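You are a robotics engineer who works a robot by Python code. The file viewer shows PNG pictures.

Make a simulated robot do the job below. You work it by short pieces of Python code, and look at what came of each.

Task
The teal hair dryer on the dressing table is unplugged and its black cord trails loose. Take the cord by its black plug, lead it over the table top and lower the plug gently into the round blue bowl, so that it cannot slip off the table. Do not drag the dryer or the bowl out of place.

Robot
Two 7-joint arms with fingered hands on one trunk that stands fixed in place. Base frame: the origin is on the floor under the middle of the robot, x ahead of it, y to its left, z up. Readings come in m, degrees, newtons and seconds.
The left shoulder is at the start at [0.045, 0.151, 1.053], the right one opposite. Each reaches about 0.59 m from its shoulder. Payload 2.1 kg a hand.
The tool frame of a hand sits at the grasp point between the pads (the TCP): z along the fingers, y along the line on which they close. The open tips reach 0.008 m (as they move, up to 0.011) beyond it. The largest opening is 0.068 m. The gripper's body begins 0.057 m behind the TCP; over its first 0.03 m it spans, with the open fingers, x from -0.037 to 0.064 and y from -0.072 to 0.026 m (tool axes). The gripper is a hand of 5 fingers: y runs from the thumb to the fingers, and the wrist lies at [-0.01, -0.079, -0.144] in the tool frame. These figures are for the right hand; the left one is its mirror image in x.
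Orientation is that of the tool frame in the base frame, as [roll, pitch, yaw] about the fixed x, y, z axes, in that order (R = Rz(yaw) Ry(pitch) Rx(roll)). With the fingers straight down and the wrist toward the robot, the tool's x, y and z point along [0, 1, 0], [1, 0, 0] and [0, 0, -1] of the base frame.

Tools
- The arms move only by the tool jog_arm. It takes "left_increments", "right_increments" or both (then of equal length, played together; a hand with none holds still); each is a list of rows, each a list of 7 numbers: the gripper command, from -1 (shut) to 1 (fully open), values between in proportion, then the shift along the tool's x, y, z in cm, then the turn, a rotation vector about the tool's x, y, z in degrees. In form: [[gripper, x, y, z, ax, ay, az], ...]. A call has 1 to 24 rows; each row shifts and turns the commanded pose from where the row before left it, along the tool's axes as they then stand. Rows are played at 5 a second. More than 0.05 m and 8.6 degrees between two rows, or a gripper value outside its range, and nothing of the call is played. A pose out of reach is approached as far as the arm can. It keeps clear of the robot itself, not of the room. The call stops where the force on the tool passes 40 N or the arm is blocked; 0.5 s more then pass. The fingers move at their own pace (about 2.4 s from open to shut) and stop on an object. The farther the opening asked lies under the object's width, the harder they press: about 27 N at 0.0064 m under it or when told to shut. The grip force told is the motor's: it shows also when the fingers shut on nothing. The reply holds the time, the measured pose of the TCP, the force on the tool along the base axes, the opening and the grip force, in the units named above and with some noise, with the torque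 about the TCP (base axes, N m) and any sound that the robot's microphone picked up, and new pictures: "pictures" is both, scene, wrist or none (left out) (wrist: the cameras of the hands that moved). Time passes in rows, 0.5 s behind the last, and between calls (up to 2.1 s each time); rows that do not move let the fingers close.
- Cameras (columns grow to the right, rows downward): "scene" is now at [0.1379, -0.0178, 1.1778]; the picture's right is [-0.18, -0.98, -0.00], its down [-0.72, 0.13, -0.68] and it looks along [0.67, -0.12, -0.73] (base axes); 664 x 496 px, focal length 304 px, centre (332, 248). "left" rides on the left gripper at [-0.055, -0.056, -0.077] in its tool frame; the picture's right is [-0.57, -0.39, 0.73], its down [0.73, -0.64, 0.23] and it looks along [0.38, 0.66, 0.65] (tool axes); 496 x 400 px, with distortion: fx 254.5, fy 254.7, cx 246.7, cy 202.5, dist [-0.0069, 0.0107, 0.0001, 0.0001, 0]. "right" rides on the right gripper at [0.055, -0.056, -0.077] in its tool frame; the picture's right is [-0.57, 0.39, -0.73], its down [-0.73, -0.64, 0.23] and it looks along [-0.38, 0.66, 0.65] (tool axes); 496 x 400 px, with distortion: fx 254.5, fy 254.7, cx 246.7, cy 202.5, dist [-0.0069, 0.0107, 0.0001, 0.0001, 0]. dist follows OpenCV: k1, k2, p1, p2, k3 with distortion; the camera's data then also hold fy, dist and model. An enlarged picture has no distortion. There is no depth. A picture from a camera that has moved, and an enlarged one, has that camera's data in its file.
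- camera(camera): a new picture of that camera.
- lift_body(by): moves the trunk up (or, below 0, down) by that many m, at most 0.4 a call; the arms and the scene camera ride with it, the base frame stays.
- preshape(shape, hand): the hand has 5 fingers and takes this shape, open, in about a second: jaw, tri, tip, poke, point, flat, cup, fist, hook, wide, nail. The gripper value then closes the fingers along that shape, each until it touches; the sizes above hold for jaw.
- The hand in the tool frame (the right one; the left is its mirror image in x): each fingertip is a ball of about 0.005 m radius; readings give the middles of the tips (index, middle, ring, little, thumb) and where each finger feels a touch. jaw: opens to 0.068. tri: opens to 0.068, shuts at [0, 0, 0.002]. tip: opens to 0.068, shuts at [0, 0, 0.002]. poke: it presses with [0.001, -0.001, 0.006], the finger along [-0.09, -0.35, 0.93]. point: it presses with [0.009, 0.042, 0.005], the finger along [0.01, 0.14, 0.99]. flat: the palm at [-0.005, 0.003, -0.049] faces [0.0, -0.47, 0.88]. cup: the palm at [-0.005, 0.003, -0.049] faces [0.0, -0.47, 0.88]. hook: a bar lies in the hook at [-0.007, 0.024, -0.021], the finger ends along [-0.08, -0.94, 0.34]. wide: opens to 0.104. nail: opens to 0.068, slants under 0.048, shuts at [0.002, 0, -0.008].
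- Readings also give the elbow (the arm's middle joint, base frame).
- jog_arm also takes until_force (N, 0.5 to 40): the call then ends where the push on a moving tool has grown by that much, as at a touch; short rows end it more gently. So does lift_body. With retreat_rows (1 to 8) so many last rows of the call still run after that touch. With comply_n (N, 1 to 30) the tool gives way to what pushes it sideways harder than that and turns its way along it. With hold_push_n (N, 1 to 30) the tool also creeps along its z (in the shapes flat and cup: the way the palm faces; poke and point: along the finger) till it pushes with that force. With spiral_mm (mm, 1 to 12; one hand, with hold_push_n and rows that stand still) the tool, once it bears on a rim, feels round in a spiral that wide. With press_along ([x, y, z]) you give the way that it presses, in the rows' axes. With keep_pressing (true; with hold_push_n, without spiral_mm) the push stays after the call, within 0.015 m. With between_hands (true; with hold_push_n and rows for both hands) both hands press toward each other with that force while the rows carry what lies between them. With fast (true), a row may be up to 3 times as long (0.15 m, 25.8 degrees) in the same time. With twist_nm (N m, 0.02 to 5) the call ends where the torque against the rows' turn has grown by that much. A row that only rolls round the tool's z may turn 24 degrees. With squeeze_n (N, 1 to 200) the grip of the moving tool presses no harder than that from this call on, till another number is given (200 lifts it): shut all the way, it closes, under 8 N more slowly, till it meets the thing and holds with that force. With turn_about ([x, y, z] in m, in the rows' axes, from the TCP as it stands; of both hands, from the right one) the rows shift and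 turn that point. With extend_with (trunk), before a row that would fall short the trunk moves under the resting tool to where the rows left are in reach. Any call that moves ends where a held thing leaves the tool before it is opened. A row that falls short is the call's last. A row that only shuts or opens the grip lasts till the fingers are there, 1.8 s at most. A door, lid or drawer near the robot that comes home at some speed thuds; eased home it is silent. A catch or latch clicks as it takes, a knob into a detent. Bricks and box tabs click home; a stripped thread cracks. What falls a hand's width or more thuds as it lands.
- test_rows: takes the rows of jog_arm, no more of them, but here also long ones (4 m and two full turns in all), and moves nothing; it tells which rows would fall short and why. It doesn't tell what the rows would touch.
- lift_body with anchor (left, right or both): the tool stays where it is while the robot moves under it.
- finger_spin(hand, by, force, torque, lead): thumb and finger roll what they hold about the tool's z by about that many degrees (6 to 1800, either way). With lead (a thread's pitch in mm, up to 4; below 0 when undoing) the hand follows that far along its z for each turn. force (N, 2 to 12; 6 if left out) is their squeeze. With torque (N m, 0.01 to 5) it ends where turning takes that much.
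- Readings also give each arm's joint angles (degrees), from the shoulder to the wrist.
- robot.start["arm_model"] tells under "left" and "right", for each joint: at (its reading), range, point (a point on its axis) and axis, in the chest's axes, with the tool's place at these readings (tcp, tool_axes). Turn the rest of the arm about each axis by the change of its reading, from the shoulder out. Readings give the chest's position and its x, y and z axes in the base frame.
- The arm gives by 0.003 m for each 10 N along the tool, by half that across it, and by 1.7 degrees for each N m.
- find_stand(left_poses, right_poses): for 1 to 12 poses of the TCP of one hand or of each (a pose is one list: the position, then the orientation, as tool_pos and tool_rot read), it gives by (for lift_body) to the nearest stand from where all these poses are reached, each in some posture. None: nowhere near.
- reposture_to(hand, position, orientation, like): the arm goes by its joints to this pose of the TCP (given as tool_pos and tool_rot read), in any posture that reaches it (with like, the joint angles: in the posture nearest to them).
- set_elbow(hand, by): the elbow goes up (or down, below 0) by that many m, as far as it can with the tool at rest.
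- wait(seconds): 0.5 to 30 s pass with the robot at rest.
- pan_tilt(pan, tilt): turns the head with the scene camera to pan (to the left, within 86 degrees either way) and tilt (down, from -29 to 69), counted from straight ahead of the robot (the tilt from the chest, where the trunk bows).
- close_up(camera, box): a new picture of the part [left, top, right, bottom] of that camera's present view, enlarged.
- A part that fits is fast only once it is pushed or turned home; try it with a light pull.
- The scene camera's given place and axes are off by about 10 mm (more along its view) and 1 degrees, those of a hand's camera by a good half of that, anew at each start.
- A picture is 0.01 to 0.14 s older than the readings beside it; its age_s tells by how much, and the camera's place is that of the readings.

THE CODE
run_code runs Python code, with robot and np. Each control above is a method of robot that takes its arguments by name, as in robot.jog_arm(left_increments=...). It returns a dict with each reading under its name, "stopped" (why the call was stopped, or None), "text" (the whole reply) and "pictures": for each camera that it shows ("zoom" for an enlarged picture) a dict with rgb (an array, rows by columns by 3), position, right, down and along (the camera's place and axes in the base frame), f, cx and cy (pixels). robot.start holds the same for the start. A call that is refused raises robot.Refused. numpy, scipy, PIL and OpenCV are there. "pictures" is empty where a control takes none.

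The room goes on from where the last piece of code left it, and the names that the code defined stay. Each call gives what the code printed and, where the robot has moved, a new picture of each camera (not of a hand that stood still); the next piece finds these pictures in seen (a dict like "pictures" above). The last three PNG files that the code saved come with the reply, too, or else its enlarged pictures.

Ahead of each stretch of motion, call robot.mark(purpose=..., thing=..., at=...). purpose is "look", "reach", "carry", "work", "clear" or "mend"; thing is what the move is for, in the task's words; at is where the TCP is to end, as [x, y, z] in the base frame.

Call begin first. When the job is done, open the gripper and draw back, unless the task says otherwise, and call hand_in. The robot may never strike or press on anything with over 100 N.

Request:
begin()

```text
The code runs in /workdir/runs/start0.
time_s: 0.0
left_tool_pos: [0.3461, 0.0148, 1.1512]
left_tool_rot: [-179.9, -0.1, 89.9]
left_contact_force: [0.4, 0.8, 0.5]
left_torque: [0.0, 0.01, 0.01]
left_gripper_width: 0.0676
left_gripper_force: 0.0
left_shape: jaw
left_fingertips: [[-0.0037, 0.0375, 0.0021], [0.0069, 0.0391, 0.0021], [0.0184, 0.0387, 0.0003], [0.0282, 0.0363, -0.0116], [0.0002, -0.0387, 0.0012]]
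left_joint angles: [125.1, 14.0, -60.7, 83.4, 77.6, -115.7, 64.4]
left_elbow: [0.2304, 0.181, 1.1674]
right_tool_pos: [0.316, -0.2705, 1.1533]
right_tool_rot: [-179.9, -0.1, 89.9]
right_contact_force: [0.2, -0.3, 0.1]
right_torque: [0.0, 0.04, 0.01]
right_gripper_width: 0.0679
right_gripper_force: 0.0
right_shape: jaw
right_fingertips: [[0.0032, 0.0379, 0.0023], [-0.0073, 0.0391, 0.0032], [-0.0181, 0.0388, -0.0004], [-0.0281, 0.0367, -0.0118], [0.0003, -0.0388, 0.0015]]
right_joint angles: [125.4, 62.4, -57.1, 90.1, 85.9, -115.6, 25.6]
right_elbow: [0.1429, -0.3373, 1.1251]
trunk travel left (down, up): [-0.294, 0.609]
chest position: [0.0298, -0.0025, 1.0553]
chest axes: [[0.9934, 0.0, -0.1148], [0.0002, 1.0, 0.0015], [0.1148, -0.0015, 0.9934]]
head pan, tilt: [-10.2, 46.8]
at 0 s; pictures: scene, right, left
```

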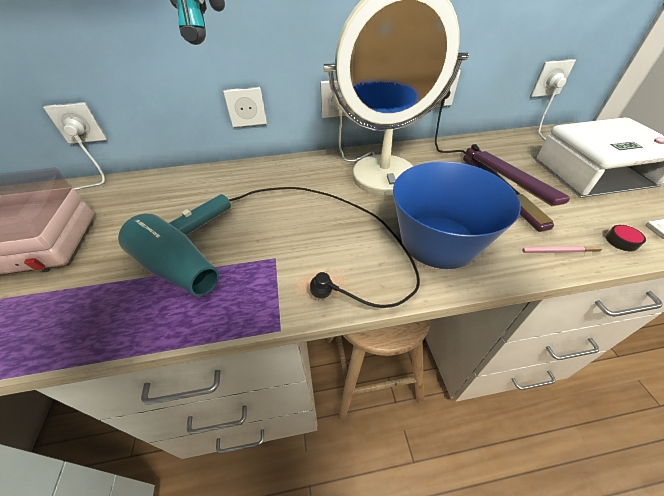

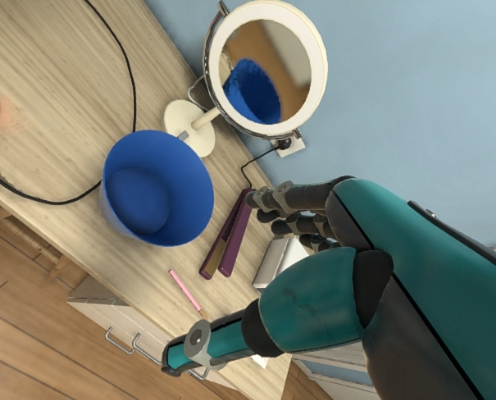

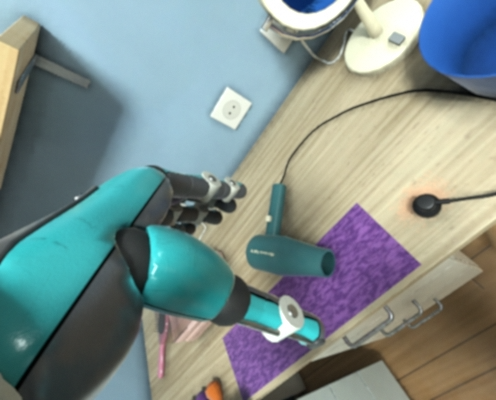

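```python
import numpy as np, json
from PIL import Image
S=robot.start
print(S.keys())
for k,v in S['pictures'].items():
    print(k,{a:(b if a!='rgb' else b.shape) for a,b in v.items()})
print(S['arm_model'])
z1=robot.close_up(camera='scene',box=[280,250,380,325])
z2=robot.close_up(camera='left',box=[385,170,475,242])
z3=robot.close_up(camera='scene',box=[360,130,560,280])
for z in (z1,z2,z3):
    print({a:(b if a!='rgb' else b.shape) for a,b in z['pictures']['zoom'].items()})
```

```text
dict_keys(['stopped', 'text', 'time_s', 'left_tool_pos', 'left_tool_rot', 'left_contact_force', 'left_torque', 'left_gripper_width', 'left_gripper_force', 'left_shape', 'left_fingertips', 'left_joint angles', 'left_elbow', 'right_tool_pos', 'right_tool_rot', 'right_contact_force', 'right_torque', 'right_gripper_width', 'right_gripper_force', 'right_shape', 'right_fingertips', 'right_joint angles', 'right_elbow', 'trunk travel left (down, up)', 'chest position', 'chest axes', 'head pan, tilt', 'pictures', 'arm_model'])
scene {'position': array([ 0.1379, -0.0178,  1.1778]), 'right': array([-1.774e-01, -9.841e-01, -7.000e-04]), 'down': array([-0.7203,  0.1304, -0.6813]), 'along': array([ 0.6706, -0.1204, -0.732 ]), 'f': 304.4, 'cx': 332.0, 'cy': 248.0, 'age_s': 0.036, 'rgb': (496, 664, 3)}
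right {'position': array([ 0.2598, -0.2142,  1.2287]), 'right': array([ 0.3897, -0.5672,  0.7256]), 'down': array([-0.6403, -0.7332, -0.2293]), 'along': array([ 0.662 , -0.3752, -0.6488]), 'f': 254.5, 'cx': 246.7, 'cy': 202.5, 'fy': 254.7, 'dist': array([-0.0069,  0.0107,  0.0001,  0.0001,  0.    ]), 'model': 'radial', 'age_s': 0.036, 'rgb': (400, 496, 3)}
left {'position': array([ 0.2888, -0.04  ,  1.2293]), 'right': array([-0.3879, -0.5648, -0.7283]), 'down': array([-0.6397,  0.7338, -0.2285]), 'along': array([ 0.6635,  0.3772, -0.646 ]), 'f': 254.5, 'cx': 246.7, 'cy': 202.5, 'fy': 254.7, 'dist': array([-0.0069,  0.0107,  0.0001,  0.0001,  0.    ]), 'model': 'radial', 'age_s': 0.034, 'rgb': (400, 496, 3)}
{'left': {'at': [125.12, 14.03, -60.74, 83.36, 77.62, -115.67, 64.42], 'range': [[-66.0, 170.0], [-23.0, 147.0], [-147.0, 147.0], [2.0, 144.0], [-164.0, 164.0], [-115.0, 115.0], [-172.0, 172.0]], 'point': [[0.0155, 0.0932, -0.0003], [0.0155, 0.1524, -0.0003], [0.0673, 0.1683, 0.0364], [0.1855, 0.184, 0.1355], [0.2045, 0.1403, 0.1857], [0.202, 0.029, 0.2657], [0.2401, 0.0289, 0.226]], 'axis': [[-0.0002, -1.0, 0.0015], [-0.5788, 0.0013, 0.8155], [-0.7912, -0.2431, -0.5612], [0.6015, -0.4753, -0.6421], [0.0184, 0.8118, -0.5837], [-0.6512, -0.4333, -0.6231], [-0.6918, 0.0012, 0.7221]], 'slides': [False, False, False, False, False, False, False], 'tcp': [0.2977, 0.0189, 0.1323], 'tool_axes': [[-0.0004, 1.0, -0.002], [0.993, 0.0006, 0.1179], [0.1179, -0.002, -0.993]]}, 'right': {'at': [125.36, 62.42, -57.11, 90.09, 85.89, -115.64, 25.61], 'range': [[-66.0, 170.0], [-23.0, 147.0], [-147.0, 147.0], [2.0, 144.0], [-164.0, 164.0], [-115.0, 115.0], [-172.0, 172.0]], 'point': [[0.0154, -0.0901, 0.0], [0.0154, -0.1493, 0.0001], [0.0401, -0.2073, 0.0178], [0.1049, -0.3329, 0.0814],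 [0.1331, -0.3301, 0.1447], [0.1726, -0.2765, 0.2645], [0.2106, -0.2765, 0.2248]], 'axis': [[-0.0002, -1.0, 0.0015], [0.5822, -0.0013, -0.813], [0.3763, -0.886, 0.2708], [-0.8803, -0.2507, 0.4028], [0.2884, 0.3914, 0.8739], [0.3126, -0.9011, 0.3004], [0.6911, -0.0012, -0.7228]], 'slides': [False, False, False, False, False, False, False], 'tcp': [0.2681, -0.2668, 0.1309], 'tool_axes': [[-0.0002, 1.0, -0.0019], [0.9931, 0.0005, 0.117], [0.117, -0.0019, -0.9931]]}}
{'position': array([ 0.1379, -0.0178,  1.1778]), 'right': array([-1.774e-01, -9.841e-01, -7.000e-04]), 'down': array([-0.7203,  0.1304, -0.6813]), 'along': array([ 0.6706, -0.1204, -0.732 ]), 'f': 2012.8, 'cx': 345.2, 'cy': -13.2, 'age_s': 0.036, 'rgb': (496, 664, 3)}
{'position': array([ 0.2888, -0.04  ,  1.2293]), 'right': array([-0.3879, -0.5648, -0.7283]), 'down': array([-0.6397,  0.7338, -0.2285]), 'along': array([ 0.6635,  0.3772, -0.646 ]), 'f': 1393.5, 'cx': -755.0, 'cy': 177.7, 'age_s': 0.034, 'rgb': (394, 496, 3)}
{'position': array([ 0.1379, -0.0178,  1.1778]), 'right': array([-1.774e-01, -9.841e-01, -7.000e-04]), 'down': array([-0.7203,  0.1304, -0.6813]), 'along': array([ 0.6706, -0.1204, -0.732 ]), 'f': 1006.4, 'cx': -91.3, 'cy': 390.2, 'age_s': 0.036, 'rgb': (496, 664, 3)}
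at 0 s; pictures: 002_zoom.png, 003_zoom.png, 004_zoom.png
```

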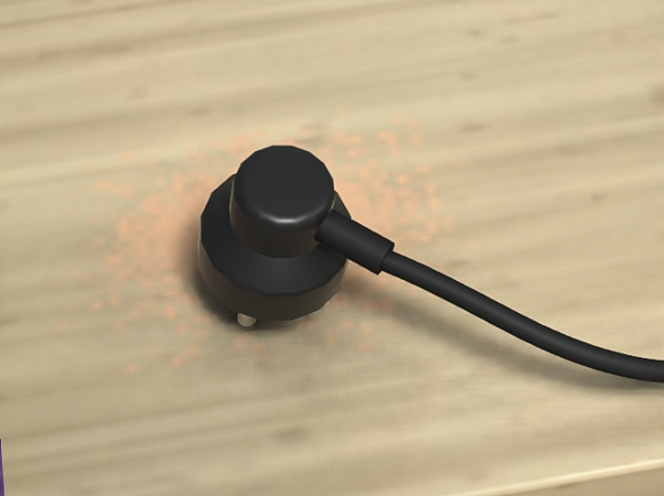

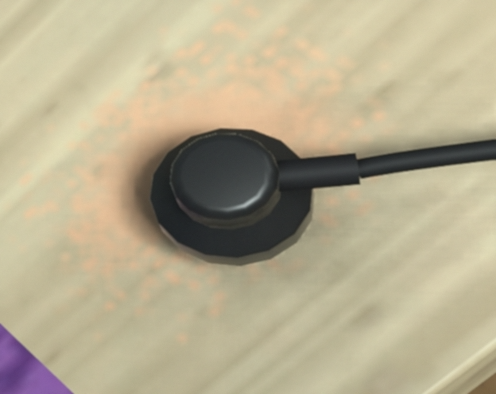

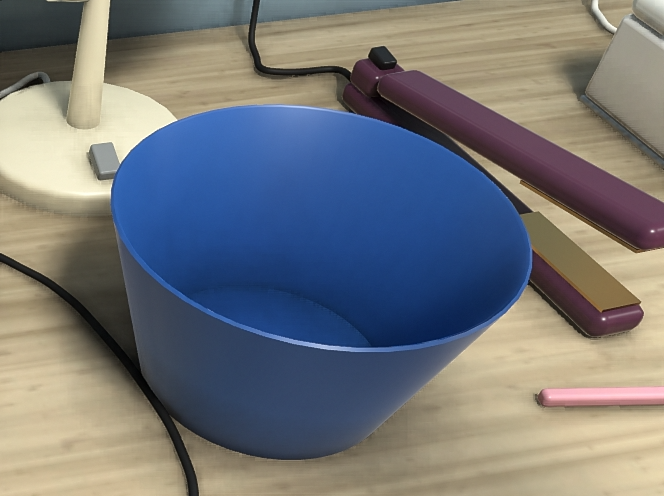

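```python
import cv2
from scipy.spatial.transform import Rotation as Rot
def ray(c,u,v):
    if c.get('dist') is not None:
        K=np.array([[c['f'],0,c['cx']],[0,c.get('fy',c['f']),c['cy']],[0,0,1]])
        x,y=cv2.undistortPoints(np.array([[[u,v]]],float),K,np.array(c['dist']))[0,0]
    else:
        x,y=(u-c['cx'])/c['f'],(v-c['cy'])/c['f']
    d=x*np.array(c['right'])+y*np.array(c['down'])+np.array(c['along'])
    return np.array(c['position']),d/np.linalg.norm(d)
def tri(*rs):
    A=np.zeros((3,3));b=np.zeros(3)
    for p,d in rs:
        M=np.eye(3)-np.outer(d,d);A+=M;b+=M@p
    X=np.linalg.solve(A,b)
    return X,[np.linalg.norm(np.cross(X-p,d)) for p,d in rs]
def onz(c,u,v,z):
    p,d=ray(c,u,v);return p+d*(z-p[2])/d[2]
def proj(c,X):
    q=np.array(X)-c['position'];zz=q@c['along']
    return np.stack([c['cx']+c['f']*(q@c['right'])/zz,c['cy']+c.get('fy',c['f'])*(q@c['down'])/zz],-1)
np.set_printoptions(precision=4,suppress=True)
sc,lc,rc=[S['pictures'][k] for k in('scene','left','right')]
Z1,Z2,Z3=[z['pictures']['zoom'] for z in (z1,z2,z3)]
print('knob top',tri(ray(Z1,284,183),ray(Z2,222,172)))
print('sleeve end',tri(ray(Z1,387,256),ray(Z2,358,168)))
print('mat corner far',tri(ray(sc,276,258),ray(lc,357,204)))
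print('mat corner near',tri(ray(sc,281,331),ray(lc,420,265)))
print('button',tri(ray(sc,391,178),ray(lc,397,38),ray(rc,183,136)))
print('dryer cord',tri(ray(sc,230,201),ray(lc,280,184)))
z4=robot.close_up(camera='right',box=[85,115,235,255])
z5=robot.close_up(camera='scene',box=[215,165,435,330])
z6=robot.close_up(camera='left',box=[330,170,470,283])
```

```text
knob top (array([ 0.4417, -0.0526,  0.7787]), [np.float64(0.004177462945249562), np.float64(0.0041774629452496015)])
sleeve end (array([ 0.4222, -0.0744,  0.769 ]), [np.float64(0.004812003547708734), np.float64(0.004812003547708759)])
mat corner far (array([0.5415, 0.0255, 0.7316]), [np.float64(0.005007090116481191), np.float64(0.005007090116481103)])
mat corner near (array([0.3906, 0.0277, 0.7202]), [np.float64(0.005648580263258294), np.float64(0.005648580263258261)])
button (array([ 0.6742, -0.2401,  0.797 ]), [np.float64(0.005804107546585128), np.float64(0.007167149038730904), np.float64(0.004155666676541623)])
dryer cord (array([0.7323, 0.1221, 0.7383]), [np.float64(0.006929125843762531), np.float64(0.00692912584376258)])
at 0 s; pictures: 005_zoom.png, 006_zoom.png, 007_zoom.png
```

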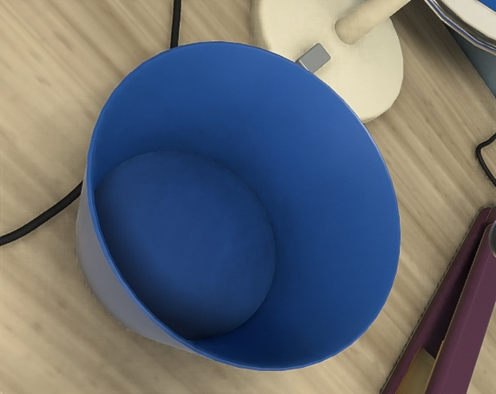

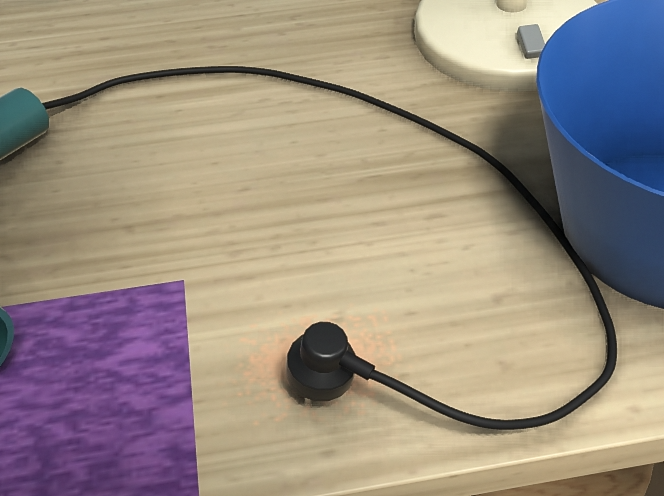

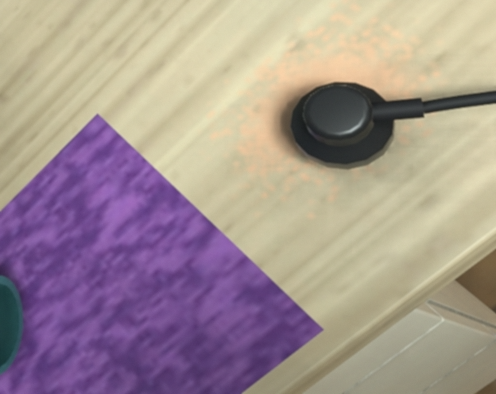

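```python
Z4,Z5,Z6=[z['pictures']['zoom'] for z in (z4,z5,z6)]
from PIL import ImageDraw
def zoom(cam,u,v,w=80):
    W,H=(664,496) if cam=='scene' else (496,400)
    h=w*H/W
    l=int(max(0,min(W-w,u-w/2)));t=int(max(0,min(H-h,v-h/2)))
    return robot.close_up(camera=cam,box=[l,t,int(l+w),int(t+h)])['pictures']['zoom']
def sheet(zs,name,cols=3):
    W,H=664,496
    rows=(len(zs)+cols-1)//cols
    im=Image.new('RGB',(W*cols,H*rows))
    for i,z in enumerate(zs):
        p=Image.fromarray(z['rgb']).copy();d=ImageDraw.Draw(p)
        for x in range(0,p.width,50):
            d.line([(x,0),(x,6)],fill='red');d.text((x+2,6),str(x),fill='red')
        for y in range(50,p.height,50):
            d.line([(0,y),(6,y)],fill='red');d.text((8,y-4),str(y),fill='red')
        im.paste(p,((i%cols)*W,(i//cols)*H))
    im.save(name)
A=[zoom('scene',385,175,110),zoom('left',390,40,85),zoom('right',188,130,85)]
for i,a in enumerate(A): Image.fromarray(a['rgb']).save(f'a{i}.png')
```

```text
at 0 s; pictures: a0.png, a1.png, a2.png
```

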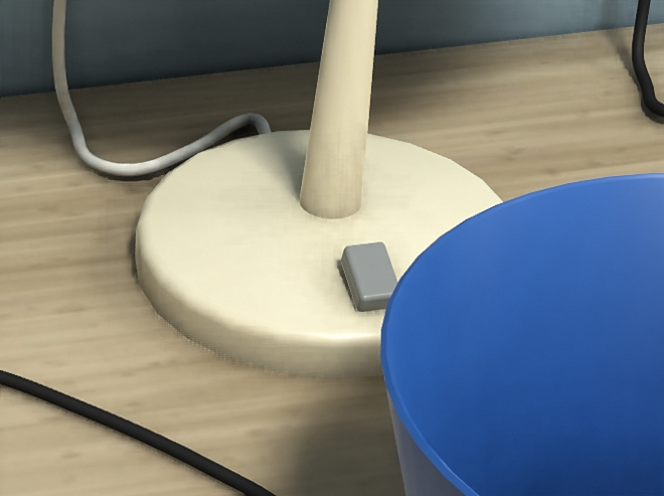

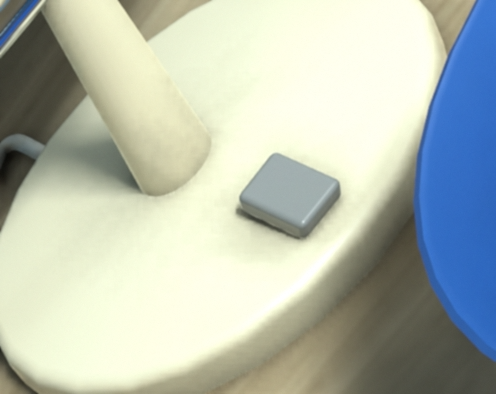

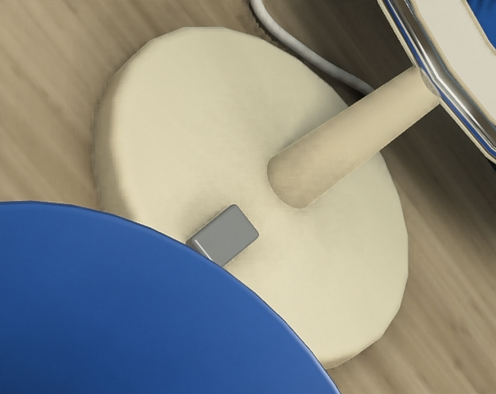

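```python
B=[zoom('scene',245,107,110),zoom('left',231,108,85),zoom('scene',562,240,110),zoom('right',200,280,85),zoom('scene',200,215,110),zoom('left',275,210,85)]
sheet(B[:2],'b0.png',2);sheet(B[2:4],'b1.png',2);sheet(B[4:],'b2.png',2)
```

```text
at 0 s; pictures: b0.png, b1.png, b2.png
```

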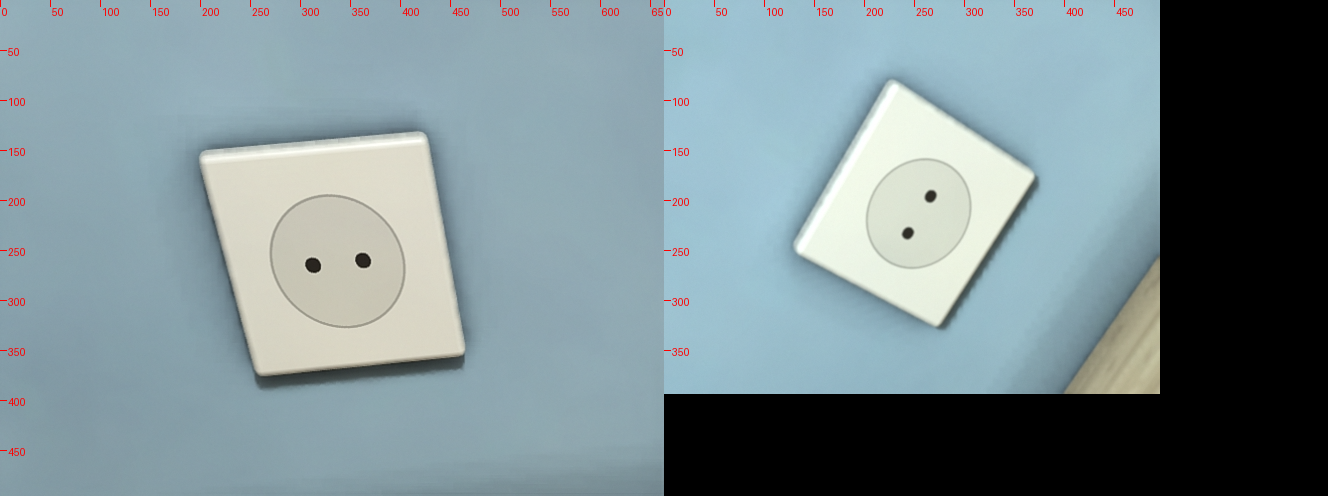

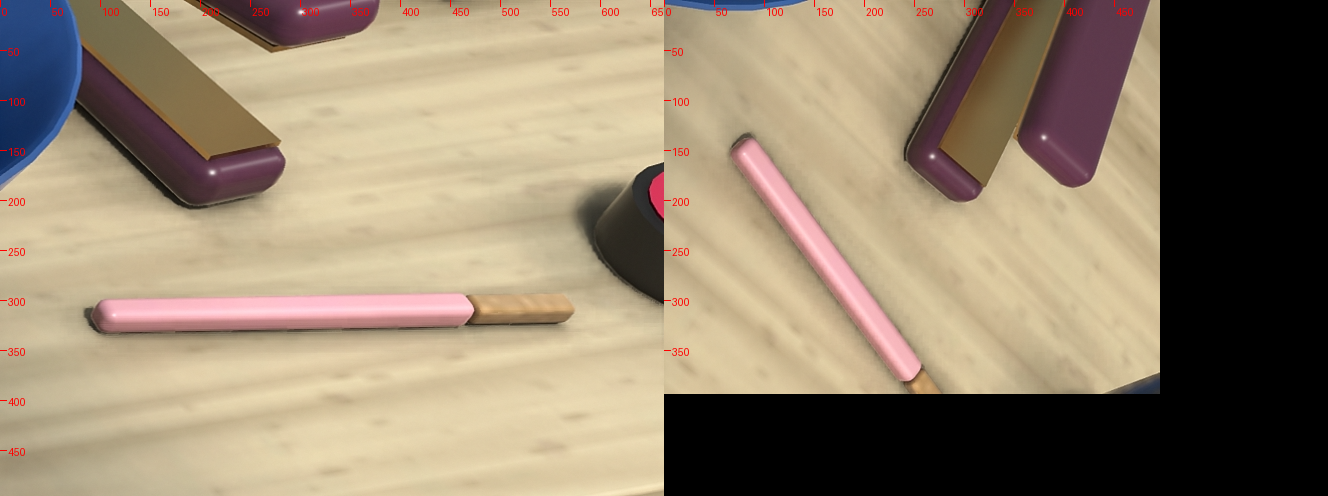

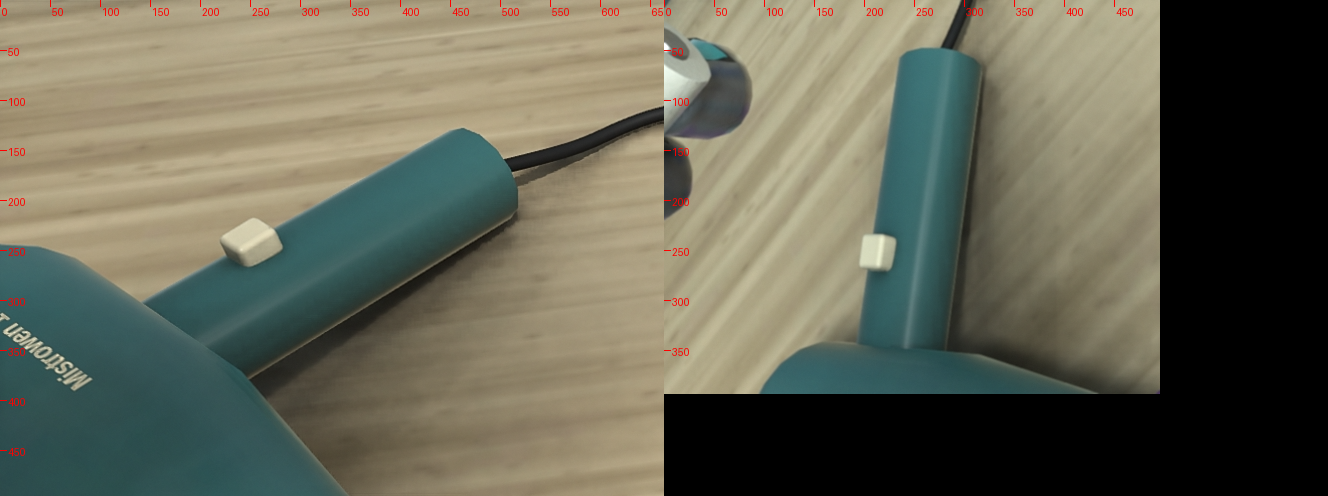

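```python
from scipy.optimize import least_squares
obs={
'knob':[('s',Z1,284,183),('l',Z2,222,172)],
'sleeve':[('s',Z1,387,256),('l',Z2,358,168)],
'matfar':[('s',Z5,184,281),('l',Z6,98,114)],
'matnear':[('s',sc,281,331),('l',Z6,323,329)],
'btnFL':[('s',A[0],345,246),('l',A[1],241,197),('r',A[2],235,205)],
'btnFR':[('s',A[0],383,243),('l',A[1],275,154),('r',A[2],259,234)],
'holeL':[('s',B[0],313,265),('l',B[1],244,233)],
'holeR':[('s',B[0],363,260.5),('l',B[1],267,196)],
'plateL':[('s',B[2],208,158),('r',B[3],276,147)],
'plateR':[('s',B[2],280,142),('r',B[3],321,187)],
'brush':[('s',B[2],468,308),('r',B[3],249,372)],
'brush0':[('s',B[2],105,314),('r',B[3],80,146)],
'sw':[('s',B[4],250,240),('l',B[5],212,252)],
}
names=list(obs)
def corr(c,p):
    c=dict(c);R=Rot.from_rotvec(p[3:]).as_matrix()
    c['position']=np.array(c['position'])+p[:3]
    for k in('right','down','along'): c[k]=R@np.array(c[k])
    return c
X0=np.array([tri(*[ray(c,u,v) for _,c,u,v in obs[n]])[0] for n in names])
ci={'s':0,'l':1,'r':2}
def res(x):
    P=x[:18].reshape(3,6);X=x[18:].reshape(-1,3);r=[]
    for i,n in enumerate(names):
        for k,c,u,v in obs[n]:
            r+=list((proj(corr(c,P[ci[k]]),X[i])-[u,v])/c['f']/0.0012)
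    r+=list(P[0,:3]/.007)+list(P[0,3:]/np.radians(.7))
    for j in(1,2): r+=list(P[j,:3]/.004)+list(P[j,3:]/np.radians(.45))
    g=lambda n:X[names.index(n)]
    r+=[(g('matfar')[2]-g('matnear')[2])/.001,(g('brush')[2]-g('brush0')[2])/.001,(g('brush')[2]-.005-g('matfar')[2])/.002]
    return np.array(r)
sol=least_squares(res,np.r_[np.zeros(18),X0.ravel()])
P=sol.x[:18].reshape(3,6);X=sol.x[18:].reshape(-1,3)
cov=np.linalg.inv(sol.jac.T@sol.jac);sd=np.sqrt(np.diag(cov))[18:].reshape(-1,3)
print(sol.cost,P[:,:3],np.degrees(P[:,3:]))
for n,x,s in zip(names,X,sd):print(n,x,s)
# bowl rim
rim3=[(111,200),(125,160),(175,122),(260,105),(350,114),(440,146),(500,188),(532,255),(500,315),(440,344),(370,350),(280,340),(190,303),(130,250)]
rim4=[(88,170),(105,105),(150,60),(210,42),(280,57),(340,98),(385,170),(400,240),(385,300),(340,350),(270,370),(200,350),(140,305),(100,240)]
def rr(q):
    r=[]
    for c,pts in((corr(Z3,P[0]),rim3),(corr(Z4,P[2]),rim4)):
        for u,v in pts: r.append(np.linalg.norm(onz(c,u,v,q[2])[:2]-q[:2])-q[3])
    return r
s=least_squares(rr,[.5,-.3,.85,.1]);print('rim',s.x,np.abs(s.fun).max())
zt=X[names.index('matfar')][2]-.001
bot=[(96,185),(120,163),(165,151),(215,163),(255,198),(275,255),(255,305),(215,334)]
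pts=np.array([onz(corr(Z4,P[2]),u,v,zt+.005) for u,v in bot])
s2=least_squares(lambda q:np.linalg.norm(pts[:,:2]-q[:2],axis=1)-q[2],[.5,-.3,.06]);print('bottom',s2.x)
cord=[(47,104),(120,80),(220,69),(300,80),(400,111),(490,160),(550,222),(590,280),(611,340),(605,380),(570,410),(510,425),(450,412),(400,388),(372,372)]
cp=np.array([onz(corr(Z5,P[0]),u,v,zt+h) for (u,v),h in zip(cord,[.018,.008,.003,.003,.003,.003,.003,.003,.003,.003,.005,.012,.022,.032,.038])])
print(cp,np.linalg.norm(np.diff(cp,axis=0),axis=1).sum())
```

```text
4.017599136584137 [[ 0.0057  0.0023 -0.0053]
 [-0.0031  0.0002 -0.0001]
 [ 0.0013 -0.001   0.0018]] [[ 0.9247 -0.4539 -0.1775]
 [ 0.085   0.3419  0.0888]
 [-0.2936 -0.1077 -0.0358]]
knob [ 0.4284 -0.0468  0.8026] [0.0067 0.004  0.0139]
sleeve [ 0.4103 -0.0671  0.7932] [0.0062 0.0037 0.0143]
matfar [0.5267 0.027  0.7537] [0.01   0.006  0.0158]
matnear [0.3784 0.0274 0.7537] [0.0056 0.0058 0.0158]
btnFL [ 0.6981 -0.2353  0.7895] [0.0157 0.0059 0.0153]
btnFR [ 0.6984 -0.2496  0.7893] [0.0157 0.0063 0.0153]
holeL [0.8874 0.0655 0.8838] [0.0285 0.0081 0.0149]
holeR [0.8876 0.0466 0.8837] [0.0284 0.0075 0.0148]
plateL [ 0.4984 -0.4819  0.7713] [0.0095 0.0135 0.0157]
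plateR [ 0.4994 -0.5074  0.7726] [0.0097 0.0146 0.0159]
brush [ 0.4346 -0.5292  0.7589] [0.0075 0.0149 0.0157]
brush0 [ 0.4532 -0.4219  0.759 ] [0.0078 0.0112 0.0157]
sw [0.6276 0.1808 0.8058] [0.0143 0.0111 0.0149]
rim [ 0.5095 -0.2823  0.8647  0.0992] 0.0016557125798293965
bottom [ 0.509  -0.2818  0.0663]
[[ 0.7002  0.1124  0.7707]
 [ 0.7328  0.0625  0.7607]
 [ 0.7385 -0.0127  0.7557]
 [ 0.7119 -0.0713  0.7557]
 [ 0.6597 -0.1374  0.7557]
 [ 0.5947 -0.1862  0.7557]
 [ 0.5293 -0.2068  0.7557]
 [ 0.4774 -0.2143  0.7557]
 [ 0.432  -0.2099  0.7557]
 [ 0.4066 -0.1966  0.7557]
 [ 0.3906 -0.1705  0.7577]
 [ 0.3837 -0.1345  0.7647]
 [ 0.3911 -0.1039  0.7747]
 [ 0.4036 -0.0804  0.7847]
 [ 0.4119 -0.0676  0.7907]] 0.7070776961693552
at 0 s; pictures: none, as the robot has not moved
```

```python
import time
def Rt(head,lean=0,side=0):
    # head: heading of tool y; lean: fingers lean toward +y of the tool
    return Rot.from_euler('xyz',[180,0,90+head],degrees=True)*Rot.from_euler('x',-lean,degrees=True)*Rot.from_euler('y',side,degrees=True)
def pose(p,R): return [float(a) for a in p]+[float(a) for a in R.as_euler('xyz',degrees=True)]
def short(r): return {k:v for k,v in r.items() if k not in('pictures',)}
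for h in(-90,-70,-42,-20,0,100,138):
    r=robot.find_stand(right_poses=[pose([.428,-.047,.793],Rt(h))]);print('plug',h,r['text'])
for h in(-42,0,30,60,90,120):
    r=robot.find_stand(right_poses=[pose([.515,-.28,.797],Rt(h)),pose([.515,-.28,.95],Rt(h))]);print('bowl',h,r['text'])
for u,v in((0,391),(300,337),(664,272)): print(onz(corr(sc,P[0]),u,v,zt))
```

```text
plug -90 by: None
plug -70 by: -0.1
plug -42 by: -0.1
plug -20 by: -0.1
plug 0 by: 0.0
plug 100 by: -0.2
plug 138 by: None
bowl -42 by: None
bowl 0 by: None
bowl 30 by: None
bowl 60 by: None
bowl 90 by: None
bowl 120 by: None
[0.3624 0.4038 0.7527]
[0.3638 0.0002 0.7527]
[ 0.365  -0.6288  0.7527]
at 0 s; pictures: scene
```

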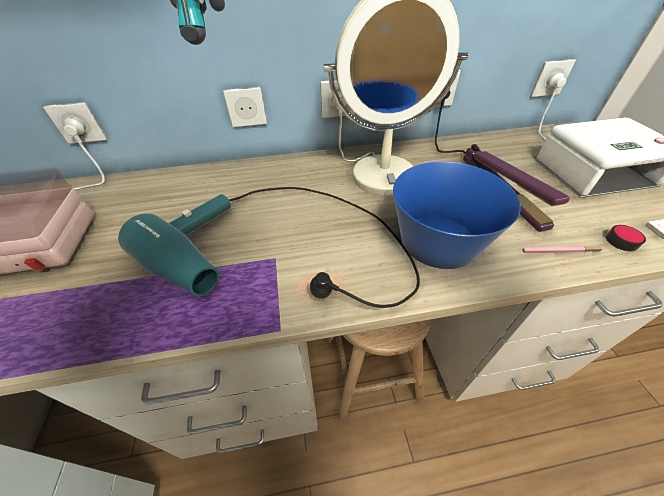

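```python
print(Rt(0,20).as_matrix())
for x,y in((.51,-.28),(.49,-.275)):
  for lean in(0,10,20,30):
    out=[]
    for h in(-42,-15,10,35,60,90):
        o=[]
        for z in(.797,.93):
            r=robot.find_stand(right_poses=[pose([x,y,z],Rt(h,lean))]);o.append(r['by'])
        out.append((h,o))
    print(x,lean,out)
```

```text
[[ 0.      0.9397  0.342 ]
 [ 1.     -0.     -0.    ]
 [-0.      0.342  -0.9397]]
0.51 0 [(-42, [-0.2, None]), (-15, [-0.2, None]), (10, [-0.2, None]), (35, [None, None]), (60, [None, None]), (90, [None, None])]
0.51 10 [(-42, [-0.2, 0.0]), (-15, [-0.2, 0.0]), (10, [-0.2, 0.0]), (35, [None, None]), (60, [None, None]), (90, [None, None])]
0.51 20 [(-42, [-0.2, -0.1]), (-15, [-0.2, 0.0]), (10, [-0.2, 0.0]), (35, [-0.2, None]), (60, [None, None]), (90, [None, None])]
0.51 30 [(-42, [-0.2, -0.1]), (-15, [-0.1, -0.1]), (10, [-0.2, -0.1]), (35, [-0.2, None]), (60, [None, None]), (90, [None, None])]
0.49 0 [(-42, [-0.2, 0.0]), (-15, [-0.2, 0.0]), (10, [-0.2, 0.0]), (35, [None, None]), (60, [None, None]), (90, [None, None])]
0.49 10 [(-42, [-0.2, 0.0]), (-15, [-0.2, 0.0]), (10, [-0.2, 0.0]), (35, [-0.2, None]), (60, [None, None]), (90, [None, None])]
0.49 20 [(-42, [-0.1, 0.0]), (-15, [-0.1, 0.0]), (10, [-0.2, 0.0]), (35, [-0.2, None]), (60, [None, None]), (90, [None, None])]
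0.49 30 [(-42, [-0.1, 0.0]), (-15, [-0.1, 0.0]), (10, [-0.2, -0.1]), (35, [-0.2, -0.1]), (60, [None, None]), (90, [None, None])]
at 0 s; pictures: scene
```

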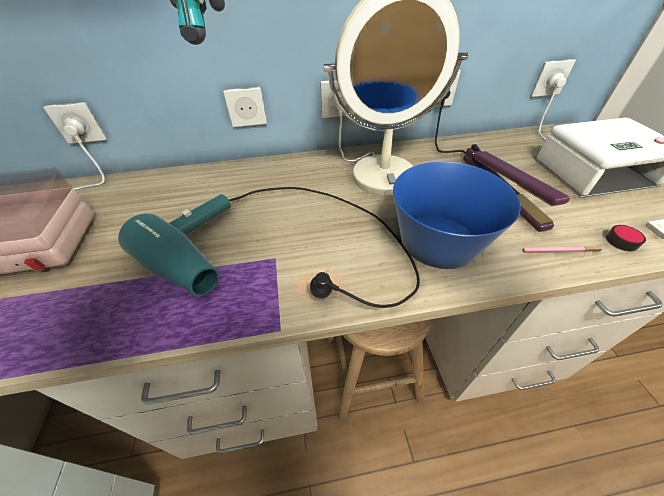

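```python
for lean in (0,10):
  for z in(.797,.83,.86,.89,.92,.95,.98):
    print(lean,z,[(x,robot.find_stand(right_poses=[pose([x,-.28,z],Rt(-15,lean))])['by']) for x in(.47,.48,.49,.5,.51,.52,.53,.54,.55)])
anchor=pose([.51,-.28,.797],Rt(-15))
for z in(.86,.89,.92,.95,.98):
    print('with anchor',z,[(x,robot.find_stand(right_poses=[anchor,pose([x,-.28,z],Rt(-15,0))])['by']) for x in(.44,.45,.46,.47,.48,.49,.5,.51)])
```

```text
0 0.797 [(0.47, -0.2), (0.48, -0.2), (0.49, -0.2), (0.5, -0.2), (0.51, -0.2), (0.52, -0.2), (0.53, None), (0.54, None), (0.55, None)]
0 0.83 [(0.47, -0.1), (0.48, -0.1), (0.49, -0.1), (0.5, -0.1), (0.51, -0.1), (0.52, -0.1), (0.53, None), (0.54, None), (0.55, None)]
0 0.86 [(0.47, -0.1), (0.48, -0.1), (0.49, -0.1), (0.5, -0.1), (0.51, -0.1), (0.52, None), (0.53, None), (0.54, None), (0.55, None)]
0 0.89 [(0.47, -0.1), (0.48, -0.1), (0.49, -0.1), (0.5, -0.1), (0.51, -0.1), (0.52, None), (0.53, None), (0.54, None), (0.55, None)]
0 0.92 [(0.47, 0.0), (0.48, 0.0), (0.49, 0.0), (0.5, 0.0), (0.51, None), (0.52, None), (0.53, None), (0.54, None), (0.55, None)]
0 0.95 [(0.47, 0.0), (0.48, 0.0), (0.49, 0.0), (0.5, 0.0), (0.51, None), (0.52, None), (0.53, None), (0.54, None), (0.55, None)]
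0 0.98 [(0.47, 0.0), (0.48, 0.0), (0.49, 0.0), (0.5, 0.0), (0.51, None), (0.52, None), (0.53, None), (0.54, None), (0.55, None)]
10 0.797 [(0.47, -0.1), (0.48, -0.1), (0.49, -0.2), (0.5, -0.2), (0.51, -0.2), (0.52, -0.2), (0.53, -0.2), (0.54, -0.2), (0.55, -0.2)]
10 0.83 [(0.47, -0.1), (0.48, -0.1), (0.49, -0.1), (0.5, -0.1), (0.51, -0.1), (0.52, -0.1), (0.53, -0.1), (0.54, -0.1), (0.55, None)]
10 0.86 [(0.47, -0.1), (0.48, -0.1), (0.49, -0.1), (0.5, -0.1), (0.51, -0.1), (0.52, -0.1), (0.53, -0.1), (0.54, -0.1), (0.55, None)]
10 0.89 [(0.47, -0.1), (0.48, -0.1), (0.49, -0.1), (0.5, -0.1), (0.51, -0.1), (0.52, -0.1), (0.53, -0.1), (0.54, -0.1), (0.55, None)]
10 0.92 [(0.47, 0.0), (0.48, 0.0), (0.49, 0.0), (0.5, 0.0), (0.51, 0.0), (0.52, 0.0), (0.53, 0.0), (0.54, None), (0.55, None)]
10 0.95 [(0.47, 0.0), (0.48, 0.0), (0.49, 0.0), (0.5, 0.0), (0.51, 0.0), (0.52, 0.0), (0.53, 0.0), (0.54, None), (0.55, None)]
10 0.98 [(0.47, 0.0), (0.48, 0.0), (0.49, 0.0), (0.5, 0.0), (0.51, 0.0), (0.52, 0.0), (0.53, None), (0.54, None), (0.55, None)]
with anchor 0.86 [(0.44, -0.1), (0.45, -0.1), (0.46, -0.1), (0.47, -0.1), (0.48, -0.1), (0.49, -0.1), (0.5, -0.1), (0.51, -0.1)]
with anchor 0.89 [(0.44, -0.1), (0.45, -0.1), (0.46, -0.1), (0.47, -0.1), (0.48, -0.1), (0.49, -0.1), (0.5, -0.1), (0.51, -0.1)]
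with anchor 0.92 [(0.44, -0.1), (0.45, -0.1), (0.46, -0.1), (0.47, -0.1), (0.48, -0.1), (0.49, -0.1), (0.5, -0.1), (0.51, None)]
with anchor 0.95 [(0.44, -0.1), (0.45, -0.1), (0.46, -0.1), (0.47, -0.1), (0.48, -0.1), (0.49, -0.1), (0.5, None), (0.51, None)]
with anchor 0.98 [(0.44, -0.1), (0.45, -0.1), (0.46, -0.1), (0.47, -0.1), (0.48, -0.1), (0.49, None), (0.5, None), (0.51, None)]
at 0 s; pictures: scene
```

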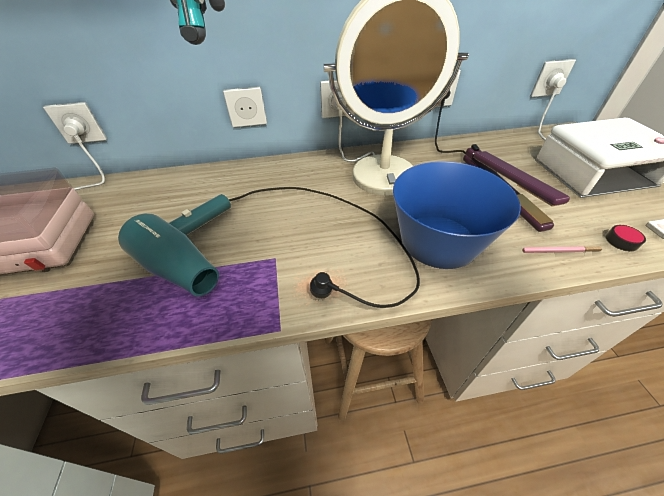

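```python
print(robot.test_rows(left_increments=[[1,0,0,-2.5,0,0,0]]*4)['text'])
from scipy.interpolate import splprep,splev
def sim(way,Lg=0.07,T=4.0):
    N=36
    tck,_=splprep(cp.T,s=0);q=np.array(splev(np.linspace(0,1,2000),tck)).T
    s=np.r_[0,np.cumsum(np.linalg.norm(np.diff(q,axis=0),axis=1))];l=s[-1]/(N-1)
    x=np.array([np.interp(np.arange(N)*l,s,q[:,i]) for i in range(3)]).T
    a0=np.radians(48);x=np.vstack([x,x[-1]+l*np.array([np.cos(a0),np.sin(a0),0])])
    rho=.04;m=rho*l;EI=rho*9.81*Lg**3;GJ=.7*EI;ks=40/l;dt=2e-4;v=np.zeros_like(x)
    way=np.array(way);ts=np.linspace(0,T,len(way));tw=0;out=[];fb=0;fd=0
    bc=np.array([.5095,-.282])
    for it in range(int((T+.8)/dt)):
        t=it*dt-.4
        w=[np.interp(t,ts,way[:,i]) for i in range(4)];a=a0+np.radians(w[3]);d=np.array([np.cos(a),np.sin(a),0])
        xo=x.copy()
        e=np.diff(x,axis=0);le=np.linalg.norm(e,axis=1)[:,None];tt=e/le
        F=np.zeros_like(x);f=ks*(le-l)*tt;F[:-1]+=f;F[1:]-=f
        c=(tt[:-1]*tt[1:]).sum(1)[:,None]
        g0=EI/l*(tt[1:]-c*tt[:-1])/le[:-1];g1=EI/l*(tt[:-1]-c*tt[1:])/le[1:]
        F[:-2]-=g0;F[1:-1]+=g0-g1;F[2:]+=g1
        kb=2*np.cross(tt[:-1],tt[1:])/(1+c);G=np.zeros_like(x);G[:-2]-=kb/(2*l);G[2:]+=kb/(2*l)
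        F-=GJ*tw/s[-1]*G
        F[:,2]-=m*9.81;F-=m*8*v
        def con(pen,n):
            fn=np.maximum(pen,0)*60;vn=(v*n).sum(1);fn=np.maximum(fn-(pen>0)*.2*vn,0);vt=v-vn[:,None]*n
            return fn[:,None]*(n-.5*vt/(np.linalg.norm(vt,axis=1)[:,None]+.004))
        F+=con(zt+.003-x[:,2],np.tile([0,0,1.],(len(x),1)))
        rv=x[:,:2]-bc;r=np.linalg.norm(rv,axis=1);pz=np.c_[r-.068,x[:,2]-zt];ab=np.array([.03,.104])
        dd=pz-np.clip(pz@ab/(ab@ab),0,1)[:,None]*ab;dn=np.linalg.norm(dd,axis=1);nn=dd/dn[:,None]
        Fb=con(.012-dn,np.c_[rv/r[:,None]*nn[:,:1],nn[:,1]]);F+=Fb
        if t>0: fb=max(fb,np.linalg.norm(Fb.sum(0)[:2]));fd=max(fd,np.linalg.norm(f[2]))
        v+=F/m*dt;v[:2]=0;v[-2:]=0;x=x+v*dt
        x[-1]=np.array(w[:3])-.006*d;x[-2]=x[-1]-l*d
        tw+=(G*(x-xo)).sum()
        if it%int(.8/dt)==int(.8/dt)-1: out.append(x.copy())
    return out,fb,fd,tw
def draw(outs,name):
    im=Image.new('RGB',(520*len(outs),700),'white');d=ImageDraw.Draw(im)
    for k,o in enumerate(outs):
        f=lambda p:(520*k+(0.18-p[1])*800,(0.85-p[0])*800);g=lambda p:(520*k+(0.18-p[1])*800,690-(p[2]-zt)*800)
        d.line([f((.364,.18)),f((.364,-.45))],fill='brown')
        d.line([f((.5095+.099*np.cos(a),-.282+.099*np.sin(a))) for a in np.linspace(0,6.3,40)],fill='blue')
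        d.line([g((0,-.183,.865)),g((0,-.215,zt)),g((0,-.349,zt)),g((0,-.381,.865))],fill='blue')
        for j,x in enumerate(o):
            col='black' if j==len(o)-1 else ['red','orange','green','cyan','magenta','gray'][j]
            d.line([f(p) for p in x],fill=col,width=3 if col=='black' else 1);d.line([g(p) for p in x],fill=col,width=3 if col=='black' else 1)
    im.save(name)
outs=[]
t0=time.time()
for rot in(0,55):
    o,fb,fd,tw=sim([[.428,-.047,.793,0],[.44,-.06,.87,rot*.2],[.455,-.12,.94,rot*.5],[.475,-.21,.95,rot*.8],[.495,-.28,.93,rot],[.505,-.28,.86,rot],[.51,-.28,.797,rot]])
    outs.append(o);print(rot,fb,fd,tw,time.time()-t0)
draw(outs,'sim.png')
```

```text
every row is in reach
left fingertips at the last pose, as now bent (base frame): [[0.382, 0.013, 1.249], [0.383, 0.024, 1.248], [0.383, 0.035, 1.251], [0.381, 0.045, 1.263], [0.305, 0.017, 1.25]]
0 0.3440429448337823 0.024581152094220734 -5.4881190365068475 4.033050537109375
55 0.7946515803057083 0.3317979123272146 -5.668095504838202 8.039289951324463
at 0 s; pictures: scene, sim.png
```

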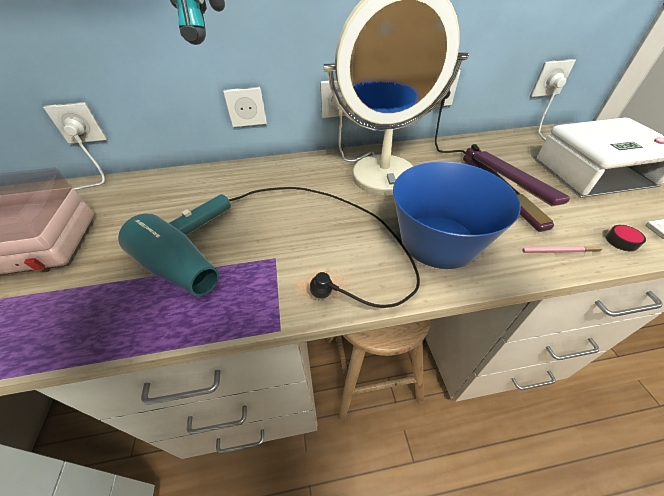

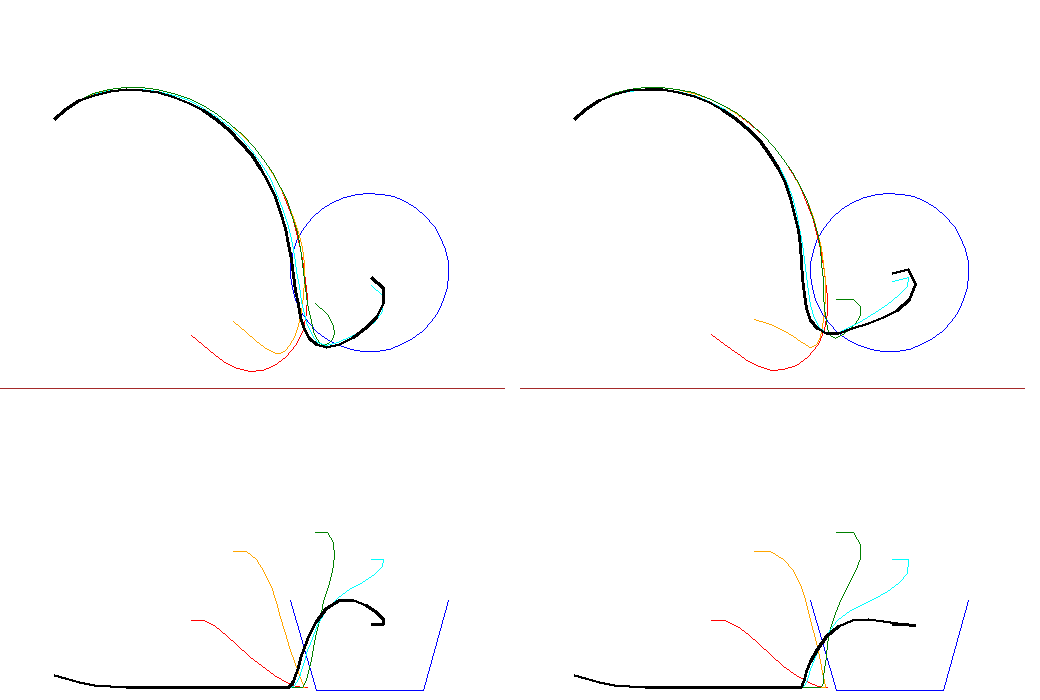

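```python
robot.mark(purpose='reach',thing='black plug',at=[0.428,-0.047,0.795])
r=robot.lift_body(by=-0.11,anchor='left')
print(r['text'])
```

```text
time_s: 2.0
left_tool_pos: [0.3454, 0.0161, 1.1522]
left_tool_rot: [-179.9, -0.1, 89.9]
left_contact_force: [-0.3, -0.5, 0.5]
left_torque: [0.0, -0.03, -0.01]
left_gripper_width: 0.0676
left_gripper_force: 0.0
left_shape: jaw
left_fingertips: [[-0.0037, 0.0375, 0.0021], [0.0069, 0.0391, 0.0021], [0.0184, 0.0387, 0.0003], [0.0282, 0.0363, -0.0116], [0.0002, -0.0387, 0.0012]]
left_joint angles: [151.5, -1.4, -66.3, 36.4, 79.9, -115.6, 38.6]
left_elbow: [0.1831, 0.1212, 1.1367]
left hand out of reach, approached as far as the arm can: row 1
right_tool_pos: [0.3157, -0.2702, 1.0591]
right_tool_rot: [-179.9, -0.2, 89.9]
right_contact_force: [-0.2, -0.4, -0.1]
right_torque: [0.0, 0.0, 0.04]
right_gripper_width: 0.0679
right_gripper_force: 0.1
right_shape: jaw
right_fingertips: [[0.0032, 0.0379, 0.0023], [-0.0073, 0.0391, 0.0032], [-0.0181, 0.0388, -0.0004], [-0.0281, 0.0367, -0.0118], [0.0003, -0.0388, 0.0015]]
right_joint angles: [131.7, 64.5, -59.1, 92.5, 88.8, -116.2, 27.2]
right_elbow: [0.1488, -0.3381, 1.0284]
trunk travel left (down, up): [-0.2, 0.704]
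chest position: [0.0425, -0.0016, 0.9611]
chest axes: [[0.9851, 0.0003, -0.1722], [0.0, 1.0, 0.0019], [0.1722, -0.0018, 0.9851]]
head pan, tilt: [-10.2, 46.8]
at 2 s; pictures: scene, right
```

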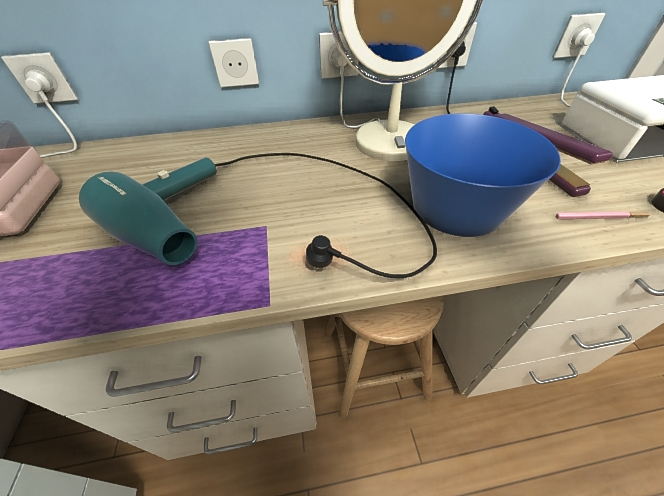

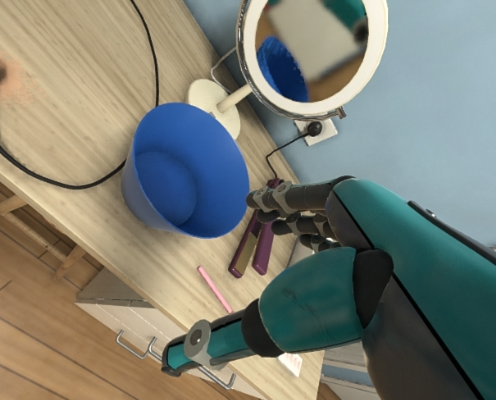

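```python
last=r
sc2,rc2=seen['scene'],seen['right']
C=[zoom('scene',305,266,112),zoom('scene',235,63,110),zoom('scene',602,200,110),zoom('scene',395,140,110),zoom('right',225,280,85),zoom('scene',320,253,60)]
sheet(C[:2],'b0.png',2);sheet(C[2:4],'b1.png',2);sheet(C[4:],'b2.png',2)
print({k:v for k,v in sc2.items() if k!='rgb'})
```

```text
{'position': array([ 0.1552, -0.018 ,  1.0818]), 'right': array([-0.1773, -0.9842, -0.0011]), 'down': array([-0.7204,  0.1305, -0.6812]), 'along': array([ 0.6706, -0.12  , -0.7321]), 'f': 304.4, 'cx': 332.0, 'cy': 248.0, 'age_s': 0.04}
at 2 s; pictures: b0.png, b1.png, b2.png
```

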